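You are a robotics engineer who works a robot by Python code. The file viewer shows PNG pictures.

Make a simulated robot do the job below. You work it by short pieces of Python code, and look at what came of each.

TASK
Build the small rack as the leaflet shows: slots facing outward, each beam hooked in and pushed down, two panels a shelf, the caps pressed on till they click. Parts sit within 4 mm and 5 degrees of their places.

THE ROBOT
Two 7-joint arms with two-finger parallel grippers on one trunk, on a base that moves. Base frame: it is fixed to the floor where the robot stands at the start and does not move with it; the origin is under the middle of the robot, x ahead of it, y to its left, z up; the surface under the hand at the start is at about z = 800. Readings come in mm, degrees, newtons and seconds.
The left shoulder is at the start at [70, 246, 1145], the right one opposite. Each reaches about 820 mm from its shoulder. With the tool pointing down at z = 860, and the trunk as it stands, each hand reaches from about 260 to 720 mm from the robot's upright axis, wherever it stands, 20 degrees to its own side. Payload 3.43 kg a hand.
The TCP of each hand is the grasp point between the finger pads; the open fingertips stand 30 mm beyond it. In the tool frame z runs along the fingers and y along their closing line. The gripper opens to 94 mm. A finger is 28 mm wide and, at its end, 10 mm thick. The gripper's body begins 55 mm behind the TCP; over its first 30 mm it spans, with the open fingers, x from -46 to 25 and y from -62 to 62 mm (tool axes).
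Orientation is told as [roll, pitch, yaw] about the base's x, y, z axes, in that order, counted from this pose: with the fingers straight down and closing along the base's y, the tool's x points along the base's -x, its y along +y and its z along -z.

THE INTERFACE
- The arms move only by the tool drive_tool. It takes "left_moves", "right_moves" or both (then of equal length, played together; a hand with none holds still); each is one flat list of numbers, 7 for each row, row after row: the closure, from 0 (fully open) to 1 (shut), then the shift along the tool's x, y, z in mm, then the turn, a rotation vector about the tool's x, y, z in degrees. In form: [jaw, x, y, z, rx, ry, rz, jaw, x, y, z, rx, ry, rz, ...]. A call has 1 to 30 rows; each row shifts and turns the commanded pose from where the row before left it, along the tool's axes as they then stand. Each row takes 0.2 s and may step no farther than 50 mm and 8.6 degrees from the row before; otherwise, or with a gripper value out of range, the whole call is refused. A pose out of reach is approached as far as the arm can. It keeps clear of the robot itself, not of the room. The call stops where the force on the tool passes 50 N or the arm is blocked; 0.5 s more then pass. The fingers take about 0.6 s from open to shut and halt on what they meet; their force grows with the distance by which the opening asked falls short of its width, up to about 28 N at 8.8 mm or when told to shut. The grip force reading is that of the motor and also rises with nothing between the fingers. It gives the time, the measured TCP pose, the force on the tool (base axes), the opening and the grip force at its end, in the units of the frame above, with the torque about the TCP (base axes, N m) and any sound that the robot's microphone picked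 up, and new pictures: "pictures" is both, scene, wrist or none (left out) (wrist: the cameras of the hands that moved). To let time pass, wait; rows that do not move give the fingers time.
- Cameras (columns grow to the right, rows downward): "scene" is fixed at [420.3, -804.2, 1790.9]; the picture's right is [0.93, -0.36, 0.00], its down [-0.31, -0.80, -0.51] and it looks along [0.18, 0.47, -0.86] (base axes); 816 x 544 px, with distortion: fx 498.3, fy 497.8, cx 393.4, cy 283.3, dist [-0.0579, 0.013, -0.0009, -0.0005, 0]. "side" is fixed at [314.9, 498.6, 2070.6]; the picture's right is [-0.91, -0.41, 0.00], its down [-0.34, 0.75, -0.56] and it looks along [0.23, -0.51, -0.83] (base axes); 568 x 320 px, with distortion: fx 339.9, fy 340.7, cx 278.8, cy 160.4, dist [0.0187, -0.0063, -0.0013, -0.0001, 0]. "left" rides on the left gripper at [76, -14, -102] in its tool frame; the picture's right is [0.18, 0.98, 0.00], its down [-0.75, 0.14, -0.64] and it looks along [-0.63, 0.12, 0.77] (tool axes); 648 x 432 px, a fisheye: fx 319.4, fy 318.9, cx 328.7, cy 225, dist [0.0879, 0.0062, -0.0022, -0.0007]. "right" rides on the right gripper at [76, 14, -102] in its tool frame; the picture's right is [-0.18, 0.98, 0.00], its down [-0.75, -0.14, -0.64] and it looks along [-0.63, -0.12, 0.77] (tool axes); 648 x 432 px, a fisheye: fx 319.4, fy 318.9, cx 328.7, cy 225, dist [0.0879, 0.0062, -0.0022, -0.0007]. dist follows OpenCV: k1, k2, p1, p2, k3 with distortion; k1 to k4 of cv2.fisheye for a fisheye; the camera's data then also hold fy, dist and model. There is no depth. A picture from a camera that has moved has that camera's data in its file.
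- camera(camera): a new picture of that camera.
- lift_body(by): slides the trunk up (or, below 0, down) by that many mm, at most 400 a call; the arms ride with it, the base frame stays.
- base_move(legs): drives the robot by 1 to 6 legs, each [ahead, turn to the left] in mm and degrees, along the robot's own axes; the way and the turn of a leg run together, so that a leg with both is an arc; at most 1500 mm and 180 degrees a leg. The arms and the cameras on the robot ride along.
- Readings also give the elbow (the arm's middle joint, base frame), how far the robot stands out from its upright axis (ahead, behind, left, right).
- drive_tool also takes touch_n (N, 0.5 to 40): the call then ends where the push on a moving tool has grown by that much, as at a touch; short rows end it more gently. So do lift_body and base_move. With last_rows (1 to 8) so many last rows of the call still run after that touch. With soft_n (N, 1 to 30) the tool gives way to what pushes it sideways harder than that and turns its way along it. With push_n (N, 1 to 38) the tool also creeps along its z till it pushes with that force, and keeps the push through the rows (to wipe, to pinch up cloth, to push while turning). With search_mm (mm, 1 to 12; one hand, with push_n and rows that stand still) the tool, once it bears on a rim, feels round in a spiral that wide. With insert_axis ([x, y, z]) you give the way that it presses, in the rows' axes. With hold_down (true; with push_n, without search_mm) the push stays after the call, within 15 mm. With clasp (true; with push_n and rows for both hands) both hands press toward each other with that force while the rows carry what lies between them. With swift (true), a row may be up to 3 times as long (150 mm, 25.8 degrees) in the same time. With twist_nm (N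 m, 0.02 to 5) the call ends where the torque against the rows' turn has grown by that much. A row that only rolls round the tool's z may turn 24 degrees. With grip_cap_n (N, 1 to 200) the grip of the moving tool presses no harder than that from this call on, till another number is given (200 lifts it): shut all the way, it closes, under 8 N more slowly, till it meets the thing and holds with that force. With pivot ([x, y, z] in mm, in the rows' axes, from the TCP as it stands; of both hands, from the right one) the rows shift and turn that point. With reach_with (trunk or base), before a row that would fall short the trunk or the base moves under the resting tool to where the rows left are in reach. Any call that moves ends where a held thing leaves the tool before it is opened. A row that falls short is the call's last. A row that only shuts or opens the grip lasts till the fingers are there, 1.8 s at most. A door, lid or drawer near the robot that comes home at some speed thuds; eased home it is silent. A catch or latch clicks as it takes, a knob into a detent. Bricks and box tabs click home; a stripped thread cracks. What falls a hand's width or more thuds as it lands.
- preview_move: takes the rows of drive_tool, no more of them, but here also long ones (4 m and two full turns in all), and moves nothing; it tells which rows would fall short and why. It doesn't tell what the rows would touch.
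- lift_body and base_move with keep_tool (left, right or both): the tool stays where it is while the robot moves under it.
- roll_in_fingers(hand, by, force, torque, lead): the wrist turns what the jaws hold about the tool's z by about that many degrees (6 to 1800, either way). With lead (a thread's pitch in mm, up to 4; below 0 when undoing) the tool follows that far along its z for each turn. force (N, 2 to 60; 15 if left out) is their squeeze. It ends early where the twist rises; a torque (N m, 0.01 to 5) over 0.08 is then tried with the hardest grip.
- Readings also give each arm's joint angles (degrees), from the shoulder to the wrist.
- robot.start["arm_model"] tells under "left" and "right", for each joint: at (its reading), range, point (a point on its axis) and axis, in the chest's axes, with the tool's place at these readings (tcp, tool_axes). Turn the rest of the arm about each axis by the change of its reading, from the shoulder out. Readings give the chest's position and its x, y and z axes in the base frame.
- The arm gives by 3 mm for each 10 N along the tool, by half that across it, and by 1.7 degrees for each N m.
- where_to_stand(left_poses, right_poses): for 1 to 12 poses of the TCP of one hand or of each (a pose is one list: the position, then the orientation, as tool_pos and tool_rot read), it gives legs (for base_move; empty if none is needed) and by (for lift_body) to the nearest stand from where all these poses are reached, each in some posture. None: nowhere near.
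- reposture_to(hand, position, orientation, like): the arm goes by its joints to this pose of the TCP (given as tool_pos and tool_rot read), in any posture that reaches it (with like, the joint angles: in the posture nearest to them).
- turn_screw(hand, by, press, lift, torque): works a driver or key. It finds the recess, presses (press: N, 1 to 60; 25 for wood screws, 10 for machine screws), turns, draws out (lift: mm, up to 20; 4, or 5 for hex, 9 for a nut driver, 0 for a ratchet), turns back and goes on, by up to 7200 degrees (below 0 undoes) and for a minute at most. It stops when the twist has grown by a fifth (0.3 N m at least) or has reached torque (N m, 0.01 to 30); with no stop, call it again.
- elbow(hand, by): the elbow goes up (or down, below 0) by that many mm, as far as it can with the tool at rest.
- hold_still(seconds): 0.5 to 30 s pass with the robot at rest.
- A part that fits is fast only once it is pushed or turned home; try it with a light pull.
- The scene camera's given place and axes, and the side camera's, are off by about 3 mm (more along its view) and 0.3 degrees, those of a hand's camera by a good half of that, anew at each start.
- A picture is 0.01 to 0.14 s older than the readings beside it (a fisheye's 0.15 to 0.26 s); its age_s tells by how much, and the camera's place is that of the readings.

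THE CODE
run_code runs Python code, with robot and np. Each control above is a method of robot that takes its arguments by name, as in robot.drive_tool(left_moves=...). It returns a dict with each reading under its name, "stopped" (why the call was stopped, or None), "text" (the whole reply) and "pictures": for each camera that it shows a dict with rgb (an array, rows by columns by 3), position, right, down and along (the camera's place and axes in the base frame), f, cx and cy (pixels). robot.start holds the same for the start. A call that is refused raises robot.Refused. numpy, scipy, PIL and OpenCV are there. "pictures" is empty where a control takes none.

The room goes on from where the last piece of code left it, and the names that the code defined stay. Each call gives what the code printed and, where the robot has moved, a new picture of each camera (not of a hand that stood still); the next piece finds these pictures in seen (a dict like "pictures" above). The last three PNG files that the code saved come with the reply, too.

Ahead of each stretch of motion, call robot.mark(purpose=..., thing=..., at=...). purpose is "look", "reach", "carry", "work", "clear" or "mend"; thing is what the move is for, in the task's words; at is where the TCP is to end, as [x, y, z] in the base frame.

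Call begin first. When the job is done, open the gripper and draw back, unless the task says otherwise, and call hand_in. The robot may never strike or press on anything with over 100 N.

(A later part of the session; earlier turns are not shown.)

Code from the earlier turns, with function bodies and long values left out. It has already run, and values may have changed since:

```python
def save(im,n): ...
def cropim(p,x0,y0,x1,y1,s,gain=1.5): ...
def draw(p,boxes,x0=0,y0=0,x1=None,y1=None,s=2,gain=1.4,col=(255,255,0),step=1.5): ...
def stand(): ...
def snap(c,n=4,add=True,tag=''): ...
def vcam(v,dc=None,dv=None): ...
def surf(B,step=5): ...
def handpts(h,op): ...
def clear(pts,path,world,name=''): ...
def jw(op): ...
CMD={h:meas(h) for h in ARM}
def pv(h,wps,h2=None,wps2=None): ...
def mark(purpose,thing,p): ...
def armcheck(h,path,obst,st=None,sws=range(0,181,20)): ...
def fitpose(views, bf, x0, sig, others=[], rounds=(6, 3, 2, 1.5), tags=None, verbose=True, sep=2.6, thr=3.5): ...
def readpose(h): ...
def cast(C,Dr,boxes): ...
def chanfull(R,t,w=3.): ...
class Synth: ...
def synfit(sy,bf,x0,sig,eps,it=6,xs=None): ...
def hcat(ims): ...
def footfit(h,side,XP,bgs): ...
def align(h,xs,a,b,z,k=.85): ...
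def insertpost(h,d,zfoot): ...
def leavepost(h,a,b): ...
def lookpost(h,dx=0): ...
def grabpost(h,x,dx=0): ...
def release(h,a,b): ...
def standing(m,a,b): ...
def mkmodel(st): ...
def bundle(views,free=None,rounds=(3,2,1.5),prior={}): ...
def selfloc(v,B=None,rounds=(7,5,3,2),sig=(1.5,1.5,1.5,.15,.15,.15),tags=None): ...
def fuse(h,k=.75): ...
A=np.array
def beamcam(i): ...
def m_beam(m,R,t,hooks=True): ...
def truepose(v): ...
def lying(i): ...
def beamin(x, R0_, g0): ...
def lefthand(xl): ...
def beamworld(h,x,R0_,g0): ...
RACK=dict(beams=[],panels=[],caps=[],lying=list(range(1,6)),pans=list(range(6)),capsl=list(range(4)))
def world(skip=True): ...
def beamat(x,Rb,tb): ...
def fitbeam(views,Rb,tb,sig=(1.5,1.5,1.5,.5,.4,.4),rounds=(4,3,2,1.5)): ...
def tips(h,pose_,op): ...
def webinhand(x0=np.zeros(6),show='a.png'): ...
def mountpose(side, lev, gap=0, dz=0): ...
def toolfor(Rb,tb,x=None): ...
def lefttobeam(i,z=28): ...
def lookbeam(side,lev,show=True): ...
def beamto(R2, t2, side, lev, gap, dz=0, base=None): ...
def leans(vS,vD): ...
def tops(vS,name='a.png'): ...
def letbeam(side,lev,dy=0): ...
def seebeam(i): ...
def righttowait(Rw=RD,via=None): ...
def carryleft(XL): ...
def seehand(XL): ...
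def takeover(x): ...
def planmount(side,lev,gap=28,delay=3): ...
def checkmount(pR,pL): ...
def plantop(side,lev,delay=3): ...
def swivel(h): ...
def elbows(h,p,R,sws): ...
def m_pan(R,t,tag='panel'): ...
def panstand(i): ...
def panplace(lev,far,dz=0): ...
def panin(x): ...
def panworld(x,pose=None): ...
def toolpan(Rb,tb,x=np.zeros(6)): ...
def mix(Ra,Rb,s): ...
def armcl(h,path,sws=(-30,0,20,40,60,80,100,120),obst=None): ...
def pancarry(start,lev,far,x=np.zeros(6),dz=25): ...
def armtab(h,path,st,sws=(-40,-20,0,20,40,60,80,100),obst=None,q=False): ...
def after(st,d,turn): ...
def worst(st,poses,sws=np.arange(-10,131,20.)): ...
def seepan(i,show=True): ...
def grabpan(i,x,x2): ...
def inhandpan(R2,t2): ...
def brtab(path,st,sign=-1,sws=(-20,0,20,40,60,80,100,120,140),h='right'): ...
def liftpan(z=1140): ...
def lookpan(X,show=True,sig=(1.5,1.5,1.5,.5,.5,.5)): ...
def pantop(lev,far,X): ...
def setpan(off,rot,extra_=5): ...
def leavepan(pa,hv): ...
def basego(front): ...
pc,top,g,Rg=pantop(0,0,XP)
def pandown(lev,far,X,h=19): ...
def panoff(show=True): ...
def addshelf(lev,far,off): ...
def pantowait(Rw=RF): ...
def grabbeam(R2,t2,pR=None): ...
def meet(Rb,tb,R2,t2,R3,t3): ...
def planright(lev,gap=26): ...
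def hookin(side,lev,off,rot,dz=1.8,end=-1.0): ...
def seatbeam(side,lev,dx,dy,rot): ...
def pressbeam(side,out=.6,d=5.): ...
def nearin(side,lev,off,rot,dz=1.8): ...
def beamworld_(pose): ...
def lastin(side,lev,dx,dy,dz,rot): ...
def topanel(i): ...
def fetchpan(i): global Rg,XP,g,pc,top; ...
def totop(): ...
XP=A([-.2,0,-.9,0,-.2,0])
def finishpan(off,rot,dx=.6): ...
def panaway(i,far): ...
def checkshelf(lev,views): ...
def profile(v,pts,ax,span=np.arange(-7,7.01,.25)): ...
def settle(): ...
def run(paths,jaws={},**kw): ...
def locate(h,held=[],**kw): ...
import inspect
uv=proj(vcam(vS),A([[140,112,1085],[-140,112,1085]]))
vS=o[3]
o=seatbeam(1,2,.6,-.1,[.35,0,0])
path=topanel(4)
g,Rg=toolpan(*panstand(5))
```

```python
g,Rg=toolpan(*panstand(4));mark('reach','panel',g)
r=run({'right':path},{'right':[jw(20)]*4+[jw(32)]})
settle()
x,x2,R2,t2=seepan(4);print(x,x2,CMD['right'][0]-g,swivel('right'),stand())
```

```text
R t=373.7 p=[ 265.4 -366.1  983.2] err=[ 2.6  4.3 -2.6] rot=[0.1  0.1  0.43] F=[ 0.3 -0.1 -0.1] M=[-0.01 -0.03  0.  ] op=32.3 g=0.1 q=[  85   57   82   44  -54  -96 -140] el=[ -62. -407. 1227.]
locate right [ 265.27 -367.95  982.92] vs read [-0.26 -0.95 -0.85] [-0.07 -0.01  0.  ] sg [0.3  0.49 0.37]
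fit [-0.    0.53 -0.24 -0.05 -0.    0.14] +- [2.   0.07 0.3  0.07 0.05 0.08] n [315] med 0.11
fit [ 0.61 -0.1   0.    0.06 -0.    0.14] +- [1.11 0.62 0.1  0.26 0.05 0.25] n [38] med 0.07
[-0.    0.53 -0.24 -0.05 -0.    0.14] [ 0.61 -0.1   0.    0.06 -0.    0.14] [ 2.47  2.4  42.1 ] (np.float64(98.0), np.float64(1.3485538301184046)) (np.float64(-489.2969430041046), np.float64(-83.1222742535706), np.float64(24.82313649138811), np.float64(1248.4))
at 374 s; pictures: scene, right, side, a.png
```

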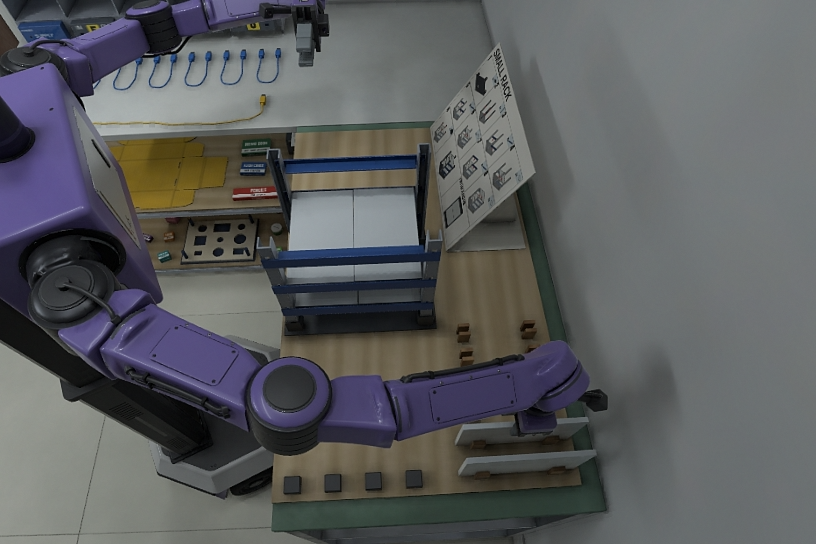

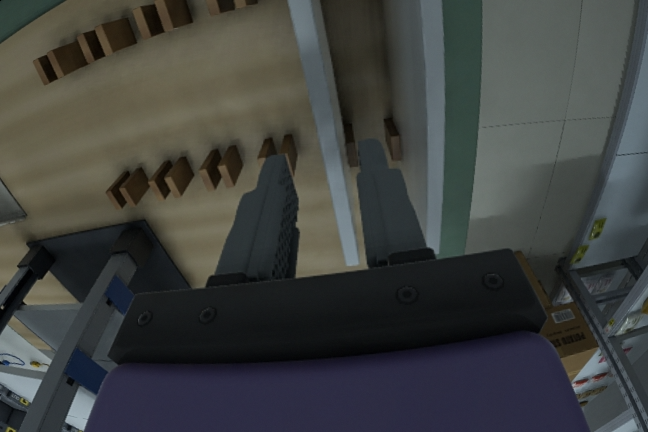

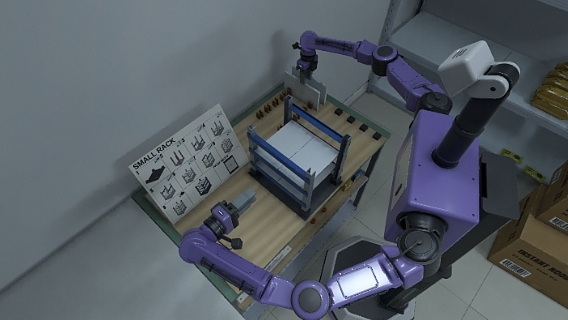

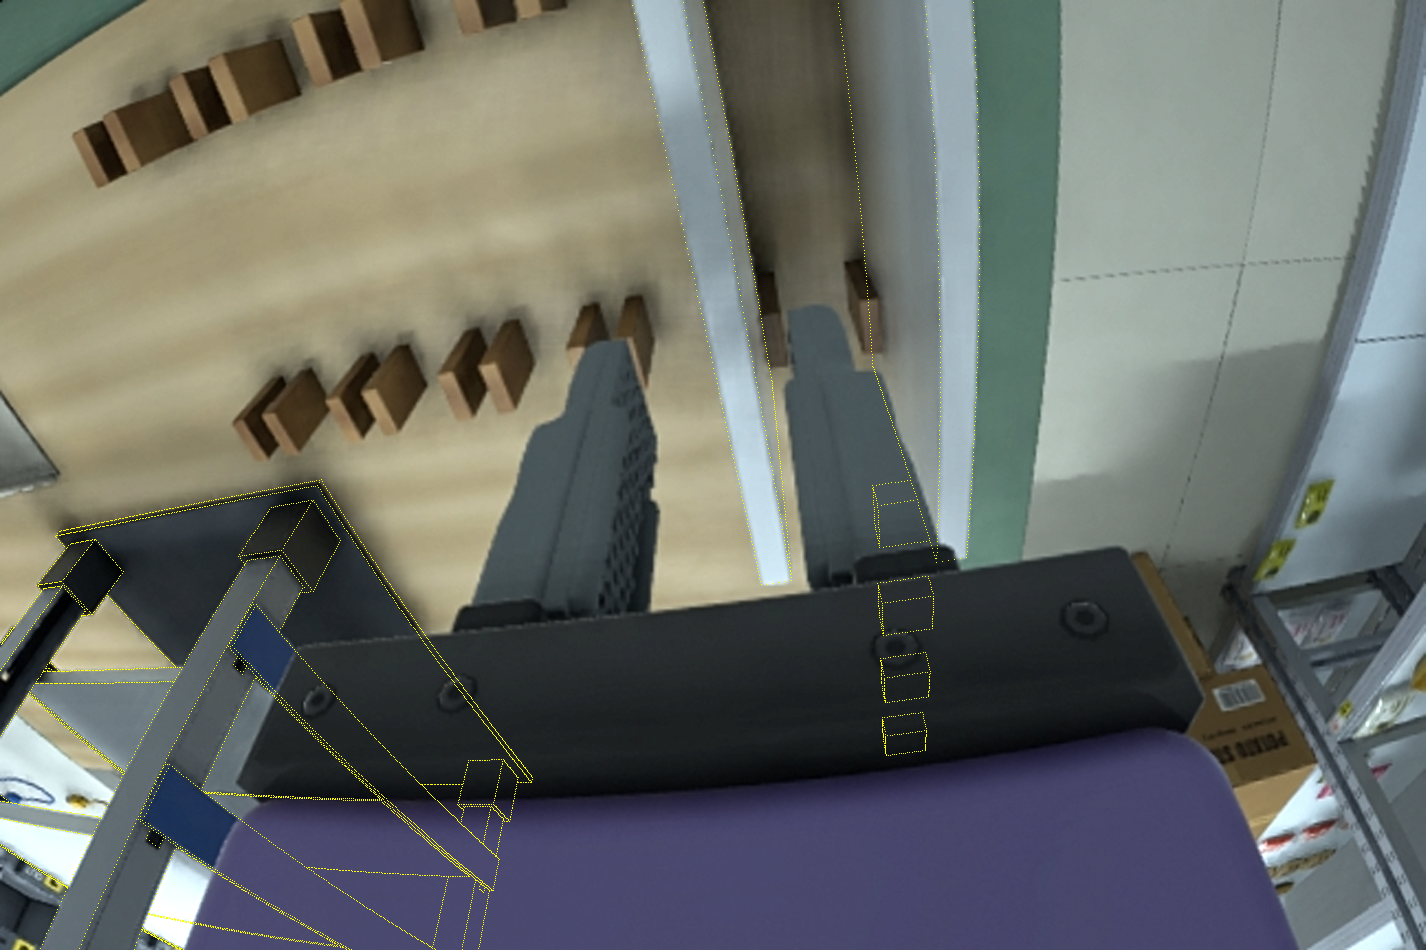

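```python
LEV,FAR=2,1
print(fetchpan(4))
```

```text
R t=376.0 p=[ 262.8 -370.4  943.4] err=[-0.6 -0.6  2.6] rot=[ 0.25  0.1  -0.21] F=[-0.2  0.5  0.5] M=[ 0.05 -0.03  0.05] op=9.3 g=27.8 q=[  81   55   81   42  -54  -90 -143] el=[ -61. -400. 1216.]
   >> left_mean force: [0.34, 0.35, -0.08]
   >> right_mean force: [-0.12, 0.39, 0.02]
locate right [ 262.46 -371.24  942.94] vs read [-0.61 -0.36 -1.1 ] [-0.13  0.01 -0.05] sg [0.27 0.39 0.37]
in hand [ 0.95 -1.37  2.12 -0.14  0.09 -0.28]
R t=378.3 p=[ 256.3 -371.2 1138.7] err=[-1.1  0.  -1.3] rot=[ 0.11  0.11 -0.04] F=[ 0.7 -0.3 -2.2] M=[ 0.02  0.03 -0.02] op=9.3 g=27.8 q=[ 104   60   81   49  -46 -120 -125] el=[ -71. -423. 1287.]
R t=380.2 p=[  56.  -466.4 1136.8] err=[-0.3 -0.1 -1.3] rot=[0.07 0.07 0.01] F=[ 0.6 -0.3 -2.2] M=[-0.    0.04  0.04] op=9.3 g=28.2 q=[ 104   60   81   49  -46 -120 -125] el=[-276. -516. 1285.]
leg -224.88101607627618 -0.32313649138810874 stand [-688.2 -176.4   24.6 1248. ] None
clear panel 20 {}
clear hand 20 {'standing': (16.9, 19, [-47.0, -20.0, -115.0])}
[ -16.61  -29.09 1155.  ] [  -8.61  -26.09 1088.9 ] 20
clear hand down 6 {'standing': (6.9, 3, [107.0, 6.0, -114.0]), 'mledge': (17.2, 2, [-47.0, -20.0, -72.0]), 'shelf': (23.1, 5, [-25.0, -62.0, -72.0])}
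preview right every row is in reach
True
at 380 s; pictures: scene, right, left, side
```

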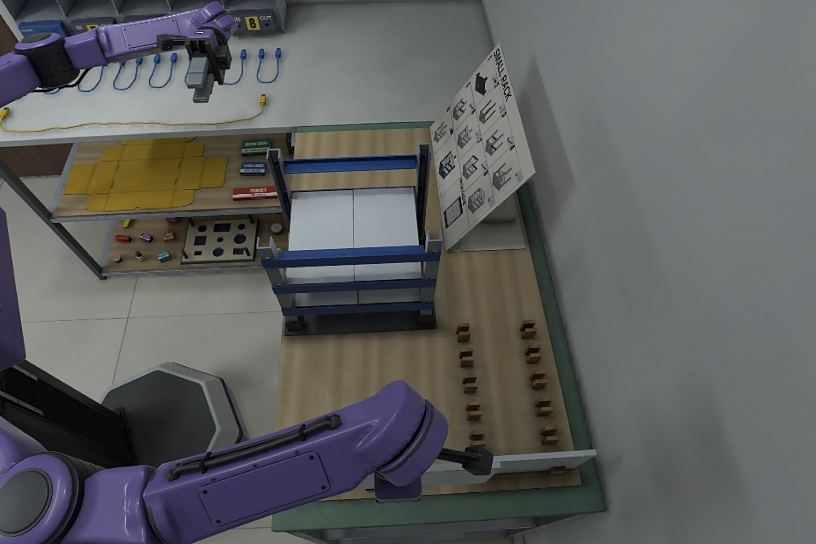

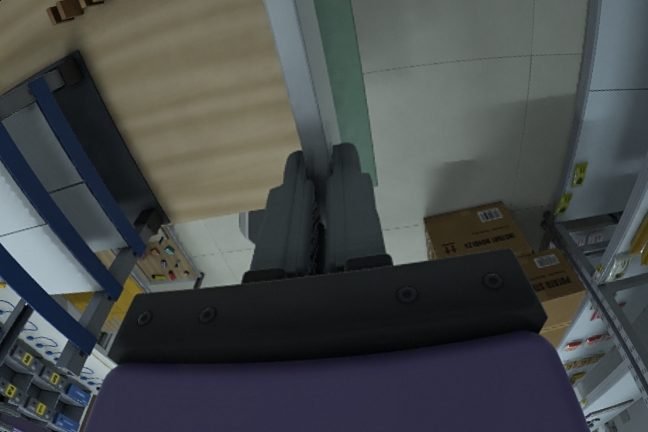

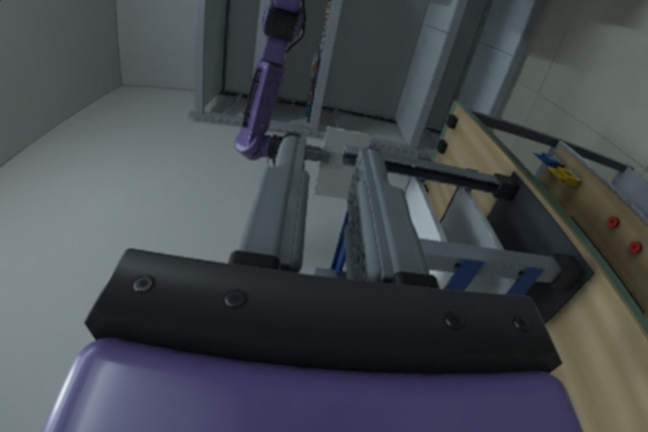

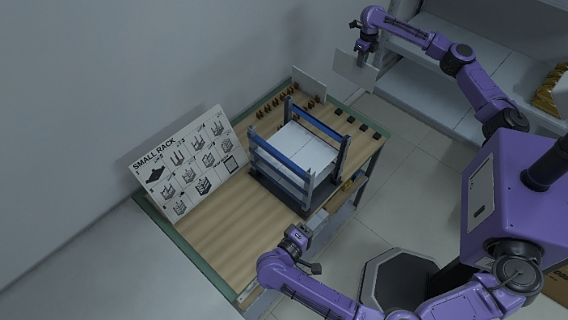

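```python
posts=[b for b in world() if b['tag']=='standing']
armtab('right',pc[8::3]+[pc[-1],(g,Rg)],stand(),sws=(80,100,120,140,160),obst=posts)
Xs,o=totop();print(Xs,XP)
```

```text
[  28 -239 1199]  173/ 34/269  173/ 50/263  173/ 39/244  173/ 28/217  173/ 22/186
[   8 -142 1202]  112/ 33/245  117/ 44/242  117/ 48/222  117/ 36/196  117/ 27/165
[  -7  -73 1191]   65/ 42/229   73/ 45/230   74/ 47/212   74/ 37/184   74/ 24/152
[ -16  -32 1167]   31/ 50/220   37/ 49/225   42/ 43/211   45/ 33/181   45/ 20/148
[ -17  -29 1155]   24/ 50/219   30/ 49/224   35/ 42/212   39/ 32/181   39/ 19/148
[  -9  -26 1089]   11/ 48/209    8/ 46/219   10/ 39/210   15/ 29/185   25/ 17/154
R t=384.5 p=[ -20.1  -30.6 1156.6] err=[-3.5 -1.5  1.6] rot=[-0.2  -0.2   0.28] F=[-0.6 -0.1 -2.4] M=[-0.04  0.14  0.  ] op=9.3 g=27.9 q=[ 105   20   57   93 -131 -108 -118] el=[-246. -331. 1306.]
(np.float64(120.0), np.float64(3.5976711204233682))
locate right [ -19.21  -29.82 1159.14] vs read [0.3  0.42 1.72] [-0.02 -0.08 -0.05] sg [0.3  0.32 0.26]
fit [-0.82 -1.26 -2.39 -0.01  0.51  0.13] +- [0.18 0.35 0.5  0.12 0.3  0.13] n [176, 37] med 0.04
in hand seen [-0.32 -2.32  1.35  0.51  0.22 -0.01] assumed [0.95 0.   2.12 0.   0.09 0.  ]
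off [-11.51  -4.94  67.85] [-0.11  0.25  0.34] tool off [-2.6  -0.72  4.14]
[-0.32 -2.32  1.35  0.51  0.22 -0.01] [0.95 0.   2.12 0.   0.09 0.  ]
at 384 s; pictures: scene, right, left, side
```

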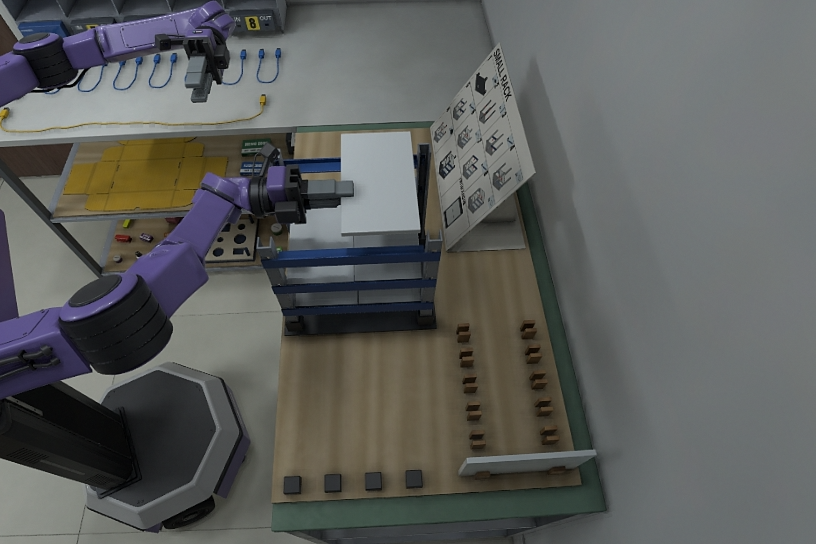

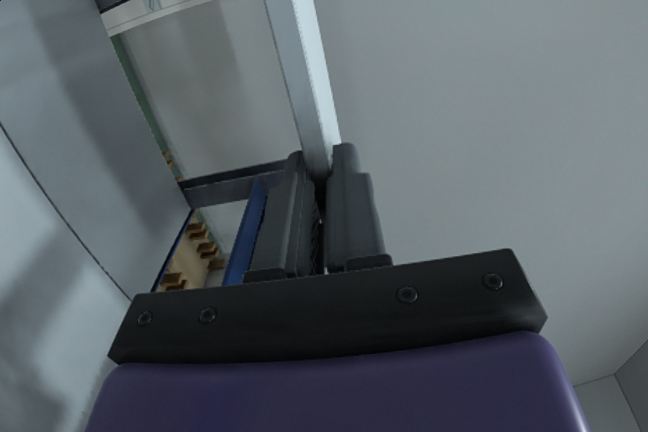

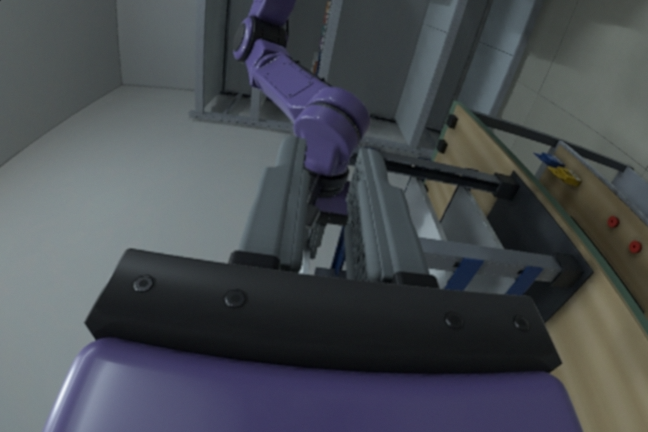

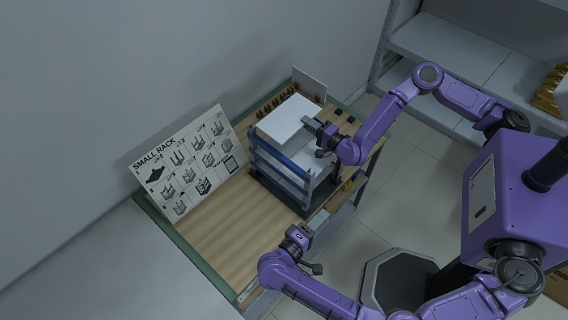

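```python
XP=A([.3,-.5,1.7,.1,.15,0])
pd=pandown(LEV,FAR,XP);clear(surf(m_pan(*panin(XP))),pd,world(),'panel');clear(handpts('right',10),pd,world(),'hand')
r=run({'right':pd});print(swivel('right'))
off,rot=panoff();print(off,rot)
```

```text
clear panel 6 {'standing': (5.1, 5, [126.0, 4.0, 133.0]), 'mweb': (9.0, 5, [-85.0, -5.0, 46.0]), 'mledge': (18.8, 5, [121.0, -5.0, 9.0]), 'mhook': (23.2, 5, [131.0, -6.0, 133.0]), 'mstem': (23.2, 5, [136.0, -6.0, 133.0])}
clear hand 6 {'standing': (6.8, 3, [107.0, 6.0, -114.0]), 'mledge': (18.6, 5, [-47.0, -20.0, -72.0])}
R t=386.8 p=[ -10.9  -25.8 1105.9] err=[-0.7 -0.4 -2.5] rot=[-0.1   0.1  -0.26] F=[ 1.  -0.1 -1.7] M=[-0.05  0.1   0.  ] op=9.3 g=27.3 q=[  99   17   55   87 -134 -107 -114] el=[-242. -311. 1277.]
(np.float64(120.0), np.float64(0.960267067285698))
locate right [ -11.59  -25.84 1105.75] vs read [-0.53  0.45 -0.24] [0.02 0.03 0.01] sg [0.44 0.35 0.44]
fit [-0.16 -1.17 -0.62 -0.04  0.07 -0.06] +- [0.19 0.36 0.5  0.14 0.3  0.16] n [129, 37] med 0.03
in hand seen [-0.86 -1.1   1.53  0.17  0.09 -0.04] assumed [ 0.3  -0.5   1.7   0.1   0.15  0.  ]
seen off [-3.44 -1.61 15.66] [-0.1   0.33 -0.33] 
kin off [-3.28 -0.44 16.28] [-0.06  0.26 -0.27] 
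read off [-2.75 -0.89 16.52] [-0.08  0.23 -0.28]
[-3.34 -1.06 16.13] [-0.08  0.29 -0.3 ]
at 387 s; pictures: scene, right, side, b.png, c.png, a.png
```

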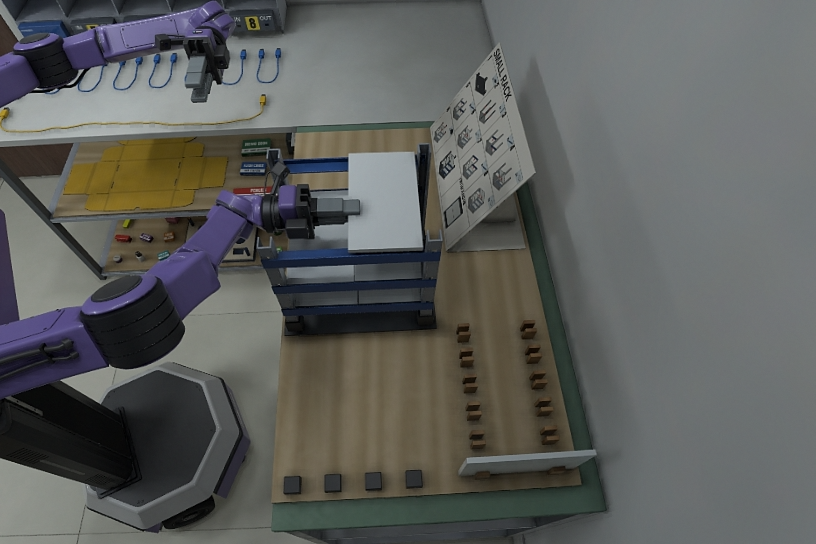

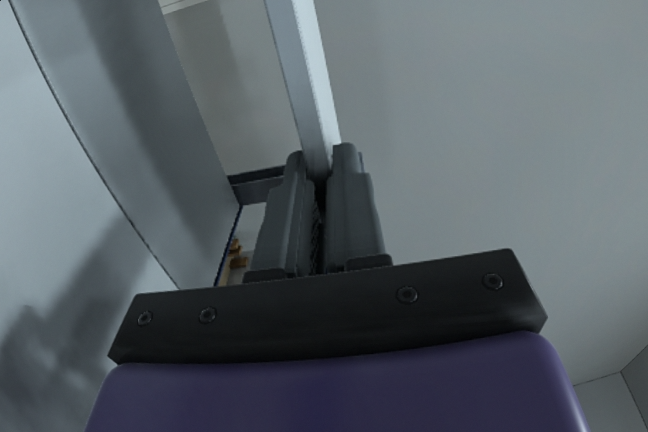

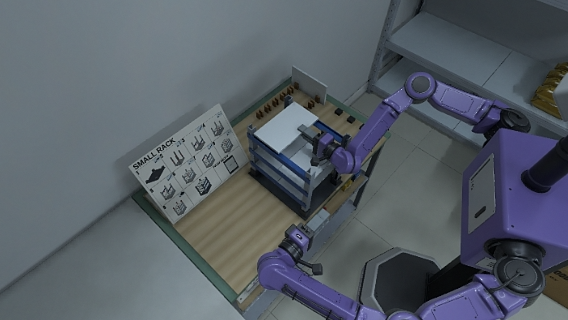

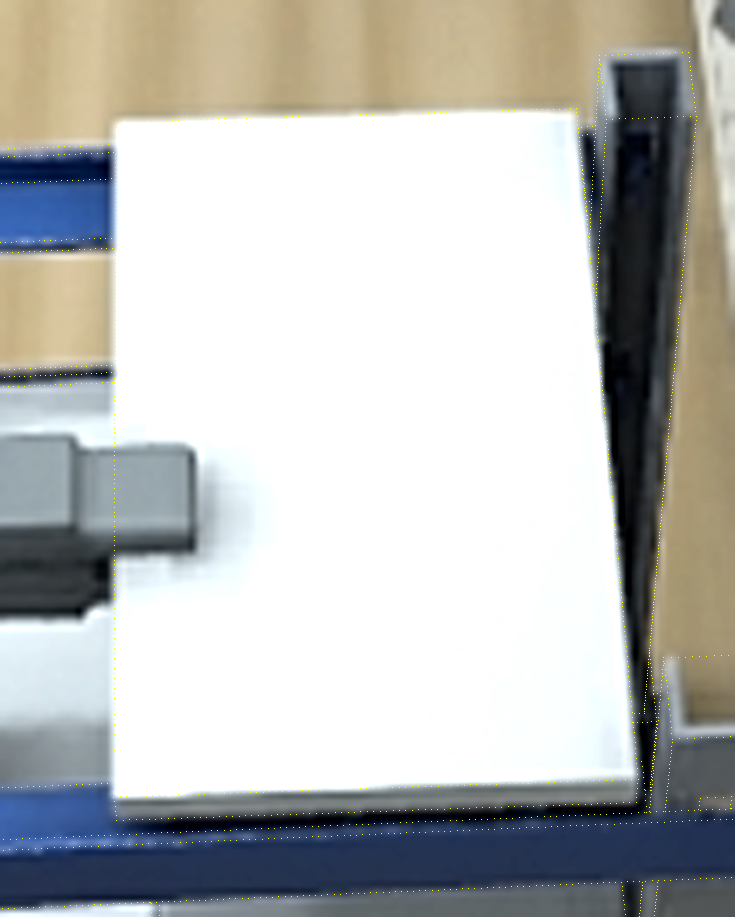

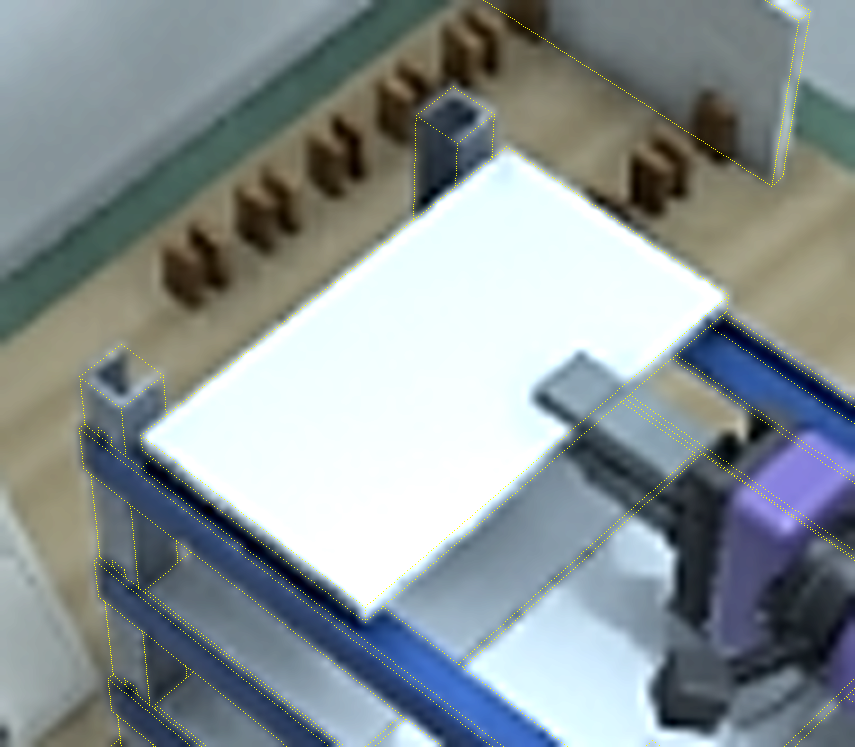

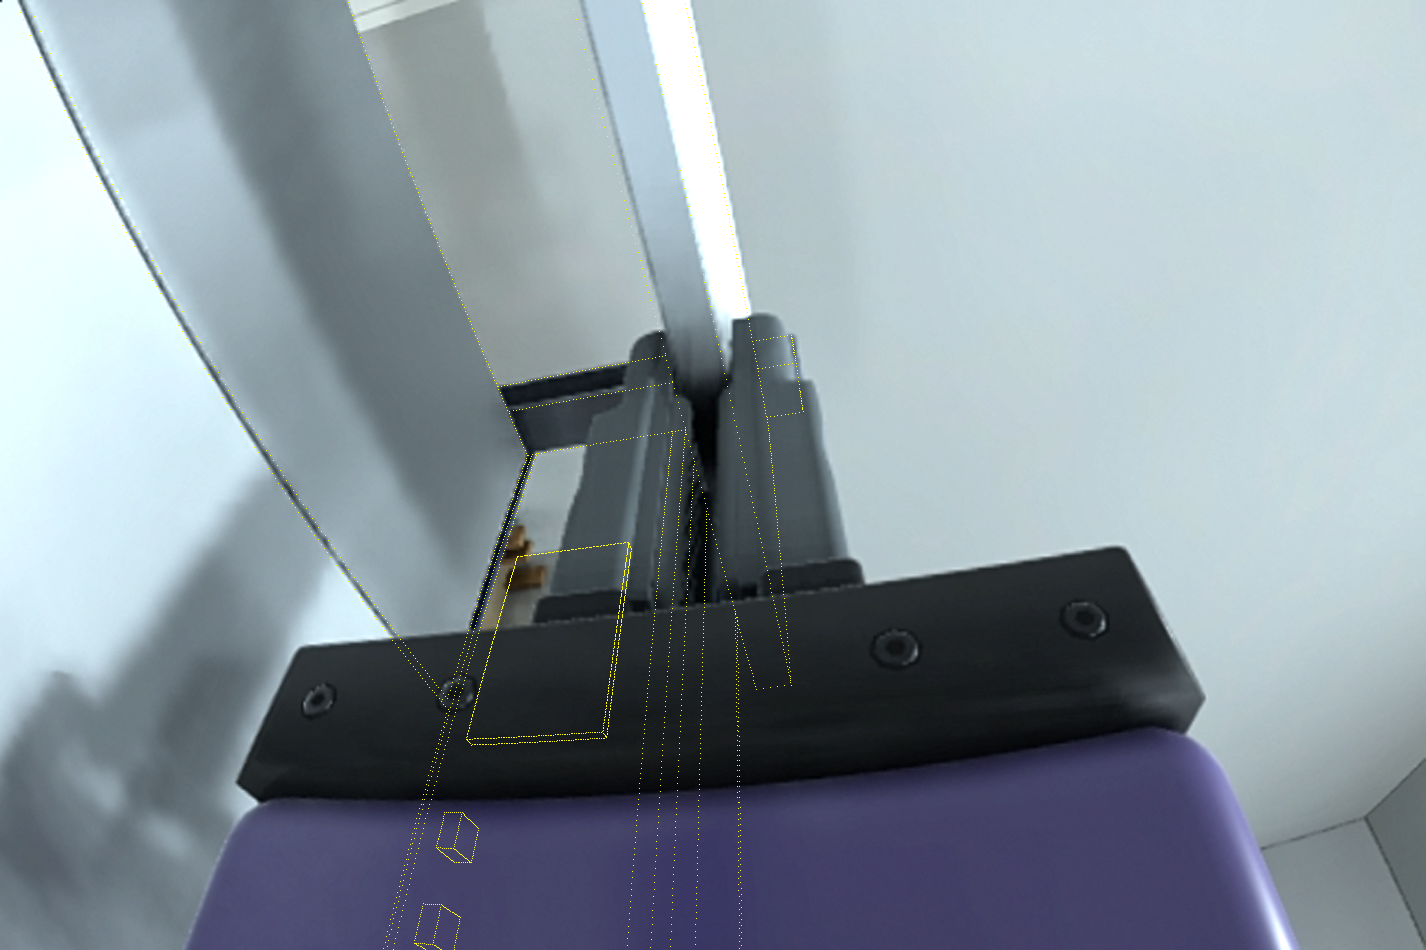

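```python
off,rot=finishpan(off,rot,.2)
```

```text
R t=389.1 p=[  -6.3  -25.4 1088.7] err=[2.1 0.1 0. ] rot=[ 0.1  -0.25  0.13] F=[0.1 0.  1.4] M=[-0.02  0.08  0.03] op=9.3 g=28.5 q=[  98   16   53   84 -136 -106 -113] el=[-242. -305. 1267.]
   >> stopped in row 9 (right hand): the force on the tool changed by as much as was asked; the commanded pose now lies on the row's line, as far along as the tool got
sank 16.143694057995162 expected 16.125162139348856
locate right [  -6.58  -25.88 1088.9 ] vs read [ 0.12 -0.2  -0.95] [ 0.18 -0.01 -0.07] sg [0.39 0.37 0.33]
fit [-0.8  -0.    0.32 -0.01 -0.04 -0.01] +- [0.2  1.   0.86 0.37 0.36 0.18] n [62, 25] med 0.06
in hand seen [ 0.3  -0.18  0.9   0.06  0.14 -0.01] assumed [ 0.3  -0.5   1.7   0.1   0.15  0.  ]
seen off [ 0.76 -0.42 -0.02] [ 0.28 -0.26  0.1 ] 
kin off [ 1.56 -0.42 -0.34] [ 0.29 -0.21  0.11] 
read off [ 1.41 -0.21  0.53] [ 0.11 -0.2   0.17]
[ 0.98 -0.38 -0.01] [ 0.28 -0.24  0.1 ]
at 389 s; pictures: scene, right, side, b.png, c.png, a.png
```

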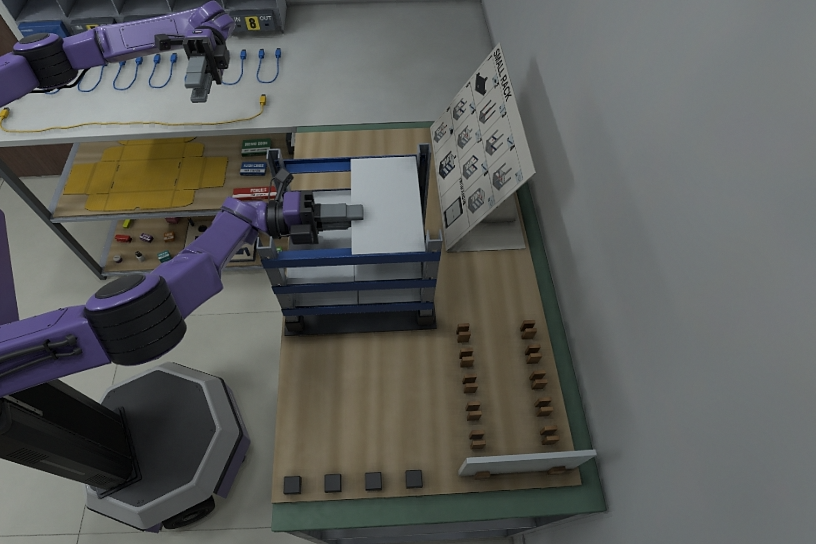

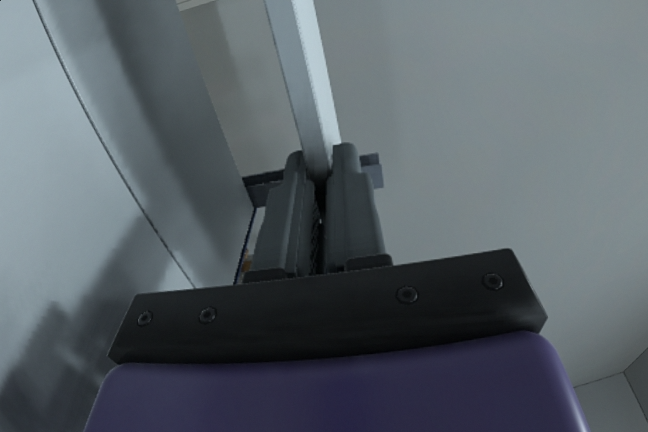

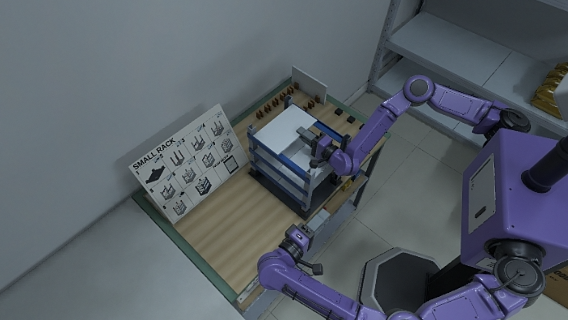

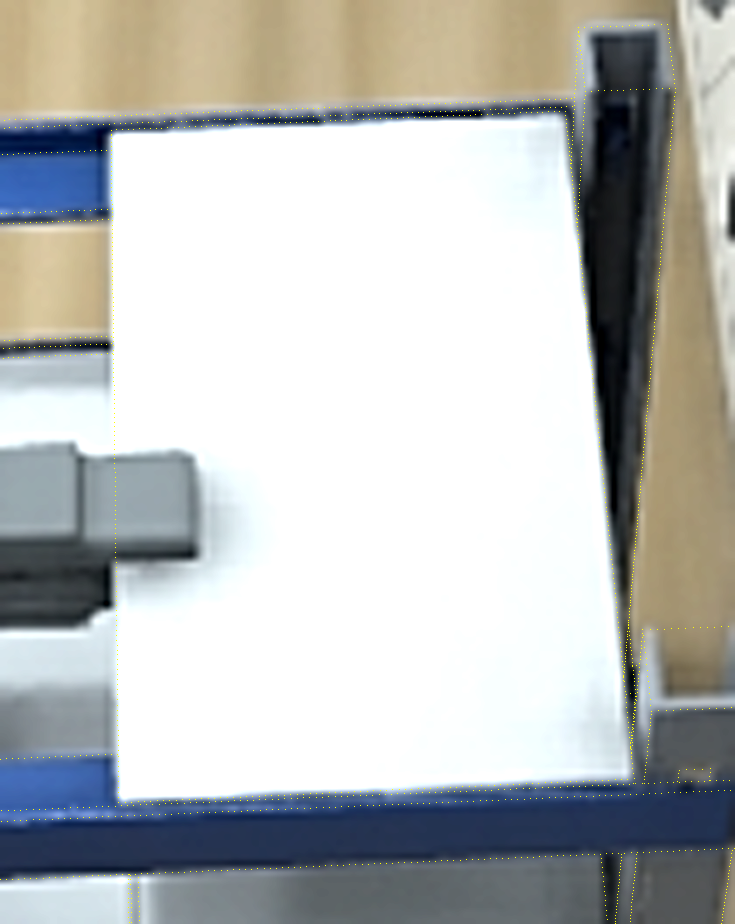

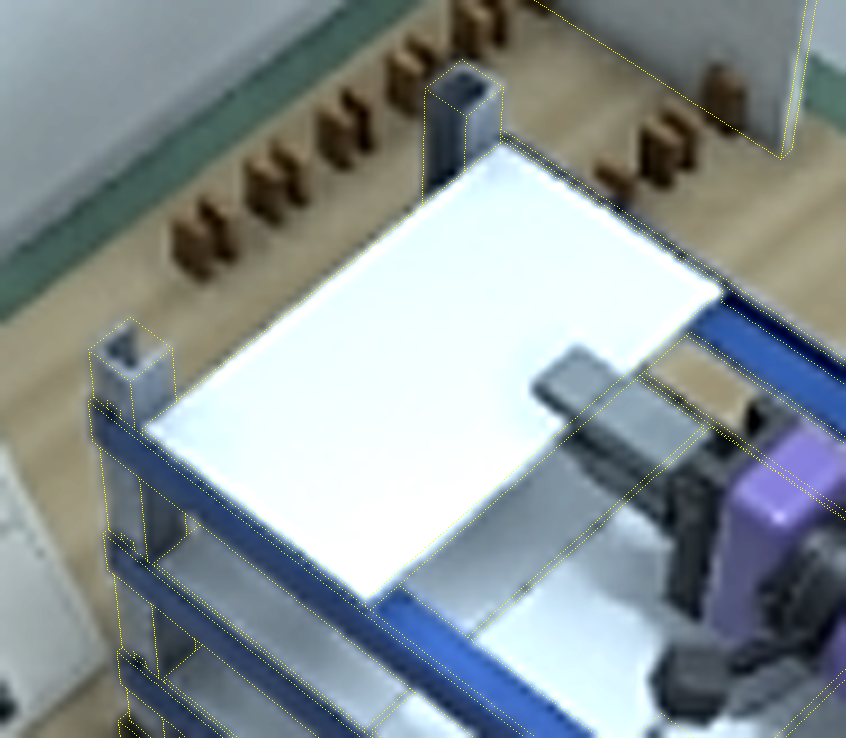

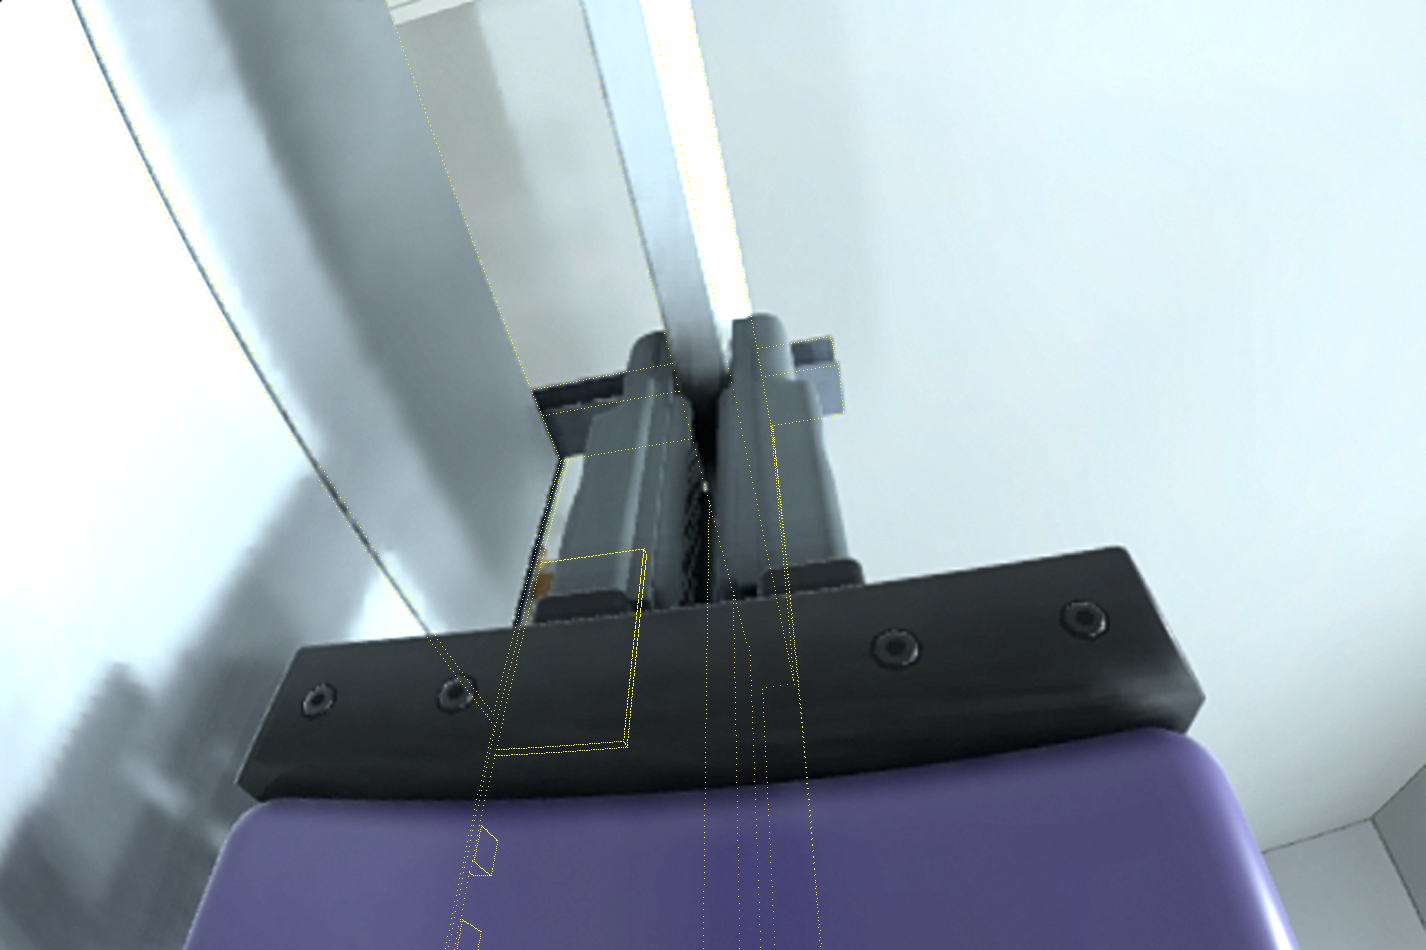

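```python
addshelf(LEV,FAR,off)
pa,hv=panaway(5,1);print(hv,len(pa));clear(handpts('right',24),pa,world(),'hand');pv('right',pa[2::3]+[pa[-1]])
armtab('right',pa[::3]+[pa[-1]],stand(),sws=(80,100,120,140),obst=posts)
```

```text
[  56.92 -519.73  988.82] 25
clear hand 25 {'standing': (7.6, 0, [107.0, 6.0, -114.0]), 'mledge': (13.8, 0, [107.0, 6.0, -114.0]), 'shelf': (6.9, 1, [14.0, -12.0, 30.0])}
preview right every row is in reach
[ -10  -26 1089]   13/ 47/209   10/ 45/218   12/ 39/210   17/ 29/185
[ -46  -29 1110]   41/ 49/209   39/ 46/218   42/ 40/209   49/ 29/180
[ -40  -62 1174]   62/ 38/221   68/ 40/224   71/ 45/209   71/ 35/179
[ -22 -127 1199]  106/ 27/238  111/ 38/236  111/ 45/217  111/ 36/190
[   4 -226 1191]  153/ 29/266  153/ 46/261  153/ 39/241  153/ 27/214
[  29 -327 1173]  234/ 37/289  234/ 52/282  234/ 32/262  234/ 23/235
[  45 -435 1111]  314/ 41/300  314/ 55/297  314/ 36/280  314/ 30/258
[  57 -517 1039]  376/ 37/294  376/ 43/294  376/ 43/289  374/ 43/278
[  57 -520  989]  365/ 32/289  370/ 39/291  368/ 39/289  359/ 39/281
[  57 -520  989]  365/ 32/289  370/ 39/291  368/ 39/289  359/ 39/281
at 389 s; pictures: scene, side
```

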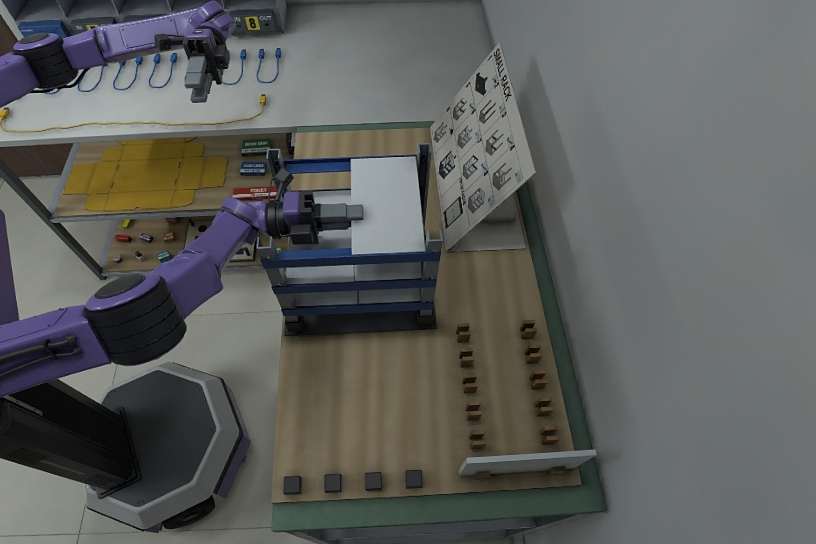

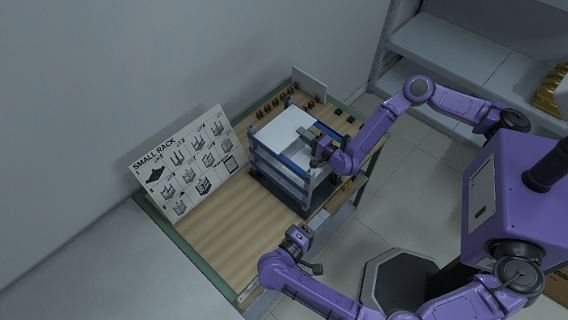

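```python
r=leavepan(pa,hv)
CMD['right']=readpose('right');print(CMD['right'][0])
g,Rg=toolpan(*panstand(5));mark('reach','panel',g)
if not r['stopped'] and CMD['right'][0][2]>984:
    r=basego(True);settle()
    x,x2,R2,t2=seepan(5);print(x,x2,CMD['right'][0]-g,swivel('right'),stand())
    pv('right',[(g+[0,0,25],Rg),(g,Rg),(g+[0,0,135],Rg),(A([g[0]-5,g[1],1140]),Rg)])
```

```text
R t=389.4 p=[  -6.1  -25.3 1088.2] err=[ 0.5  0.6 -0.7] rot=[-0.19  0.11  0.13] F=[0.3 0.7 0. ] M=[0.04 0.03 0.04] op=24.3 g=0.1 q=[  98   16   53   84 -136 -106 -113] el=[-242. -305. 1267.]
   >> left_mean force: [-0.51, 0.16, -0.22]
   >> right_mean force: [0.23, 0.02, 0.06]
R t=395.7 p=[  57.2 -518.   988.5] err=[ 0.2  1.7 -0.3] rot=[ 0.    0.1  -0.07] F=[-0.2  0.7  0.4] M=[-0.04 -0.03  0.01] op=32.6 g=0.1 q=[  86   61   81   42  -53  -97 -145] el=[-274. -520. 1231.]
[  57.32 -518.32  989.41]
R t=397.5 p=[ 264.6 -420.6  991.7] err=[-0.5  0.5 -0.4] rot=[0.01 0.1  0.03] F=[-0.3  0.2 -0.1] M=[-0.02 -0.02  0.01] op=32.6 g=0.1 q=[  86   61   81   42  -53  -97 -145] el=[ -67. -421. 1230.]
leg 226.21420471003842 -0.14469547540277716 stand [-485.7  -83.    24.8 1243.6] None
locate right [ 266.98 -421.96  990.05] vs read [ 1.47 -1.05 -1.15] [-0.15 -0.08  0.02] sg [0.44 0.49 0.59]
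fit [ 0.   -0.81 -0.1  -0.02 -0.    0.21] +- [2.   0.07 0.3  0.07 0.05 0.09] n [232] med 0.05
Traceback (most recent call last):
  File "code100", line 11, in seepan
    x2=fitpose([vS],lambda x:m_pan(*beamat(x,Rb,tb)),np.zeros(6),[2,2,.1,.3,.05,.5],world(),rounds=(3,2,1.5))
  File "code22", line 11, in fitpose
    x,sg=gn(f,x,2)
         ~~^^^^^^^
  File "code17", line 99, in gn
    r,nrob=f(x);J=np.stack([(f(x+eps*np.eye(len(x))[i])[0]-r)/eps for i in range(len(x))],1)
           ~^^^
  File "code22", line 9, in f
    B=bf(x);r=np.concatenate([((proj(c,bpts(B,o))-o['uv'])*o['nr']).sum(1)*o['w']/(.35 if rng<3 else 1) for c,o in zip(cams,obs) if o is not None])
              ~~~~~~~~~~~~~~^^^^^^^^^^^^^^^^^^^^^^^^^^^^^^^^^^^^^^^^^^^^^^^^^^^^^^^^^^^^^^^^^^^^^^^^^^^^^^^^^^^^^^^^^^^^^^^^^^^^^^^^^^^^^^^^^^^^^^^
ValueError: need at least one array to concatenate
at 398 s; pictures: scene, right, left, side
```

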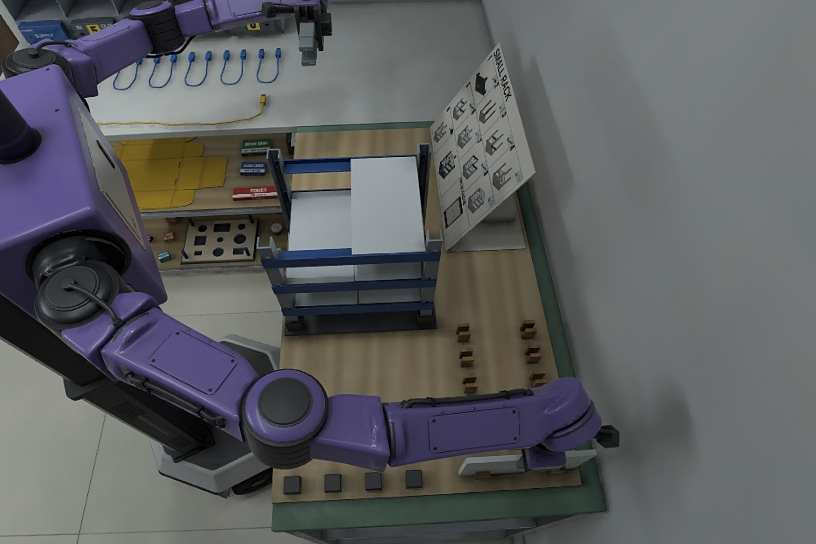

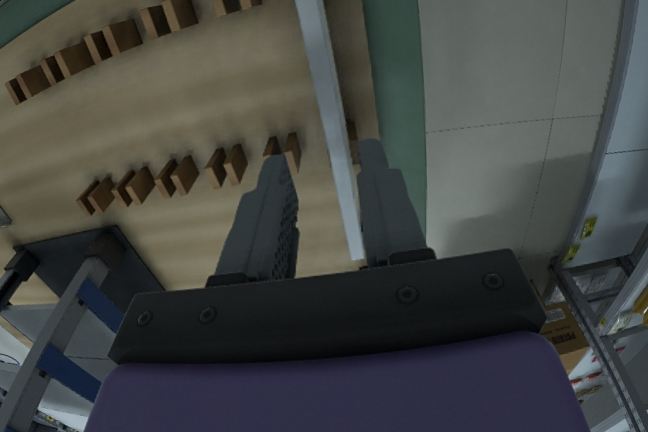

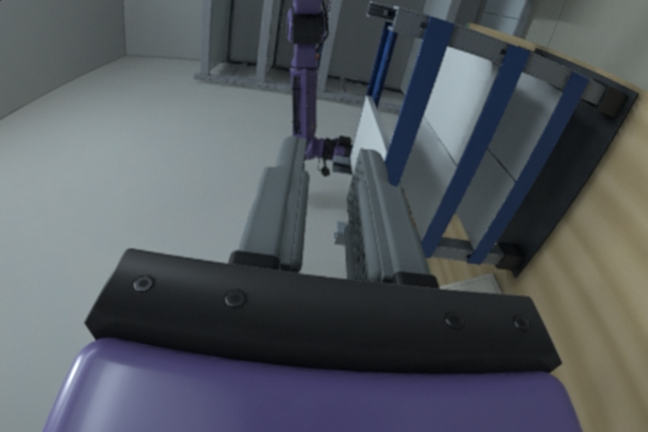

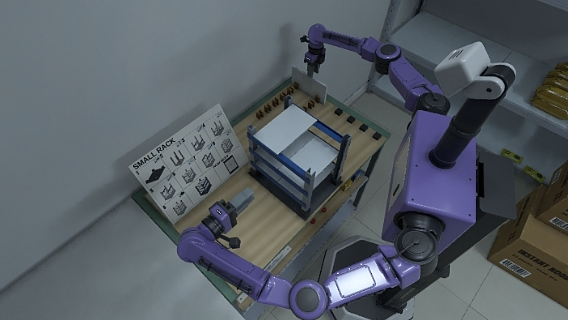

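```python
Rb,tb=panstand(5)
v=locate('right',m_pan(Rb,tb));CMD['right']=v['true']
x=fitpose([v],lambda x:m_pan(*beamat(x,Rb,tb)),np.zeros(6),[2,2,.3,.7,.05,.5],world(),rounds=(6,4,2.5,1.5))
x2=A([.4,0,0,0,0,0.]);R2,t2=beamat(x,Rb,tb)
save(draw(vcam(v),m_pan(R2,t2)+world(),s=2.2,gain=1.6),'a.png')
vS=snap('scene',4,False);save(draw(vcam(vS),m_pan(R2,t2),450,435,610,490,9,1.6),'b.png')
print(x,CMD['right'][0]-g,swivel('right'),RACK['pans'])
pv('right',[(g+[0,0,25],Rg),(g,Rg),(g+[0,0,135],Rg),(A([g[0]-5,g[1],1140]),Rg)])
```

```text
locate right [ 266.97 -421.92  990.03] vs read [ 1.45 -1.01 -1.17] [-0.15 -0.08  0.02] sg [0.45 0.49 0.59]
fit [ 0.   -0.79 -0.1  -0.02 -0.    0.2 ] +- [2.   0.08 0.3  0.07 0.05 0.09] n [232] med 0.05
[ 0.   -0.79 -0.1  -0.02 -0.    0.2 ] [ 4.29  4.47 49.21] (np.float64(100.0), np.float64(1.4862216980080485)) []
preview right every row is in reach
at 398 s; pictures: scene, side, a.png, b.png
```

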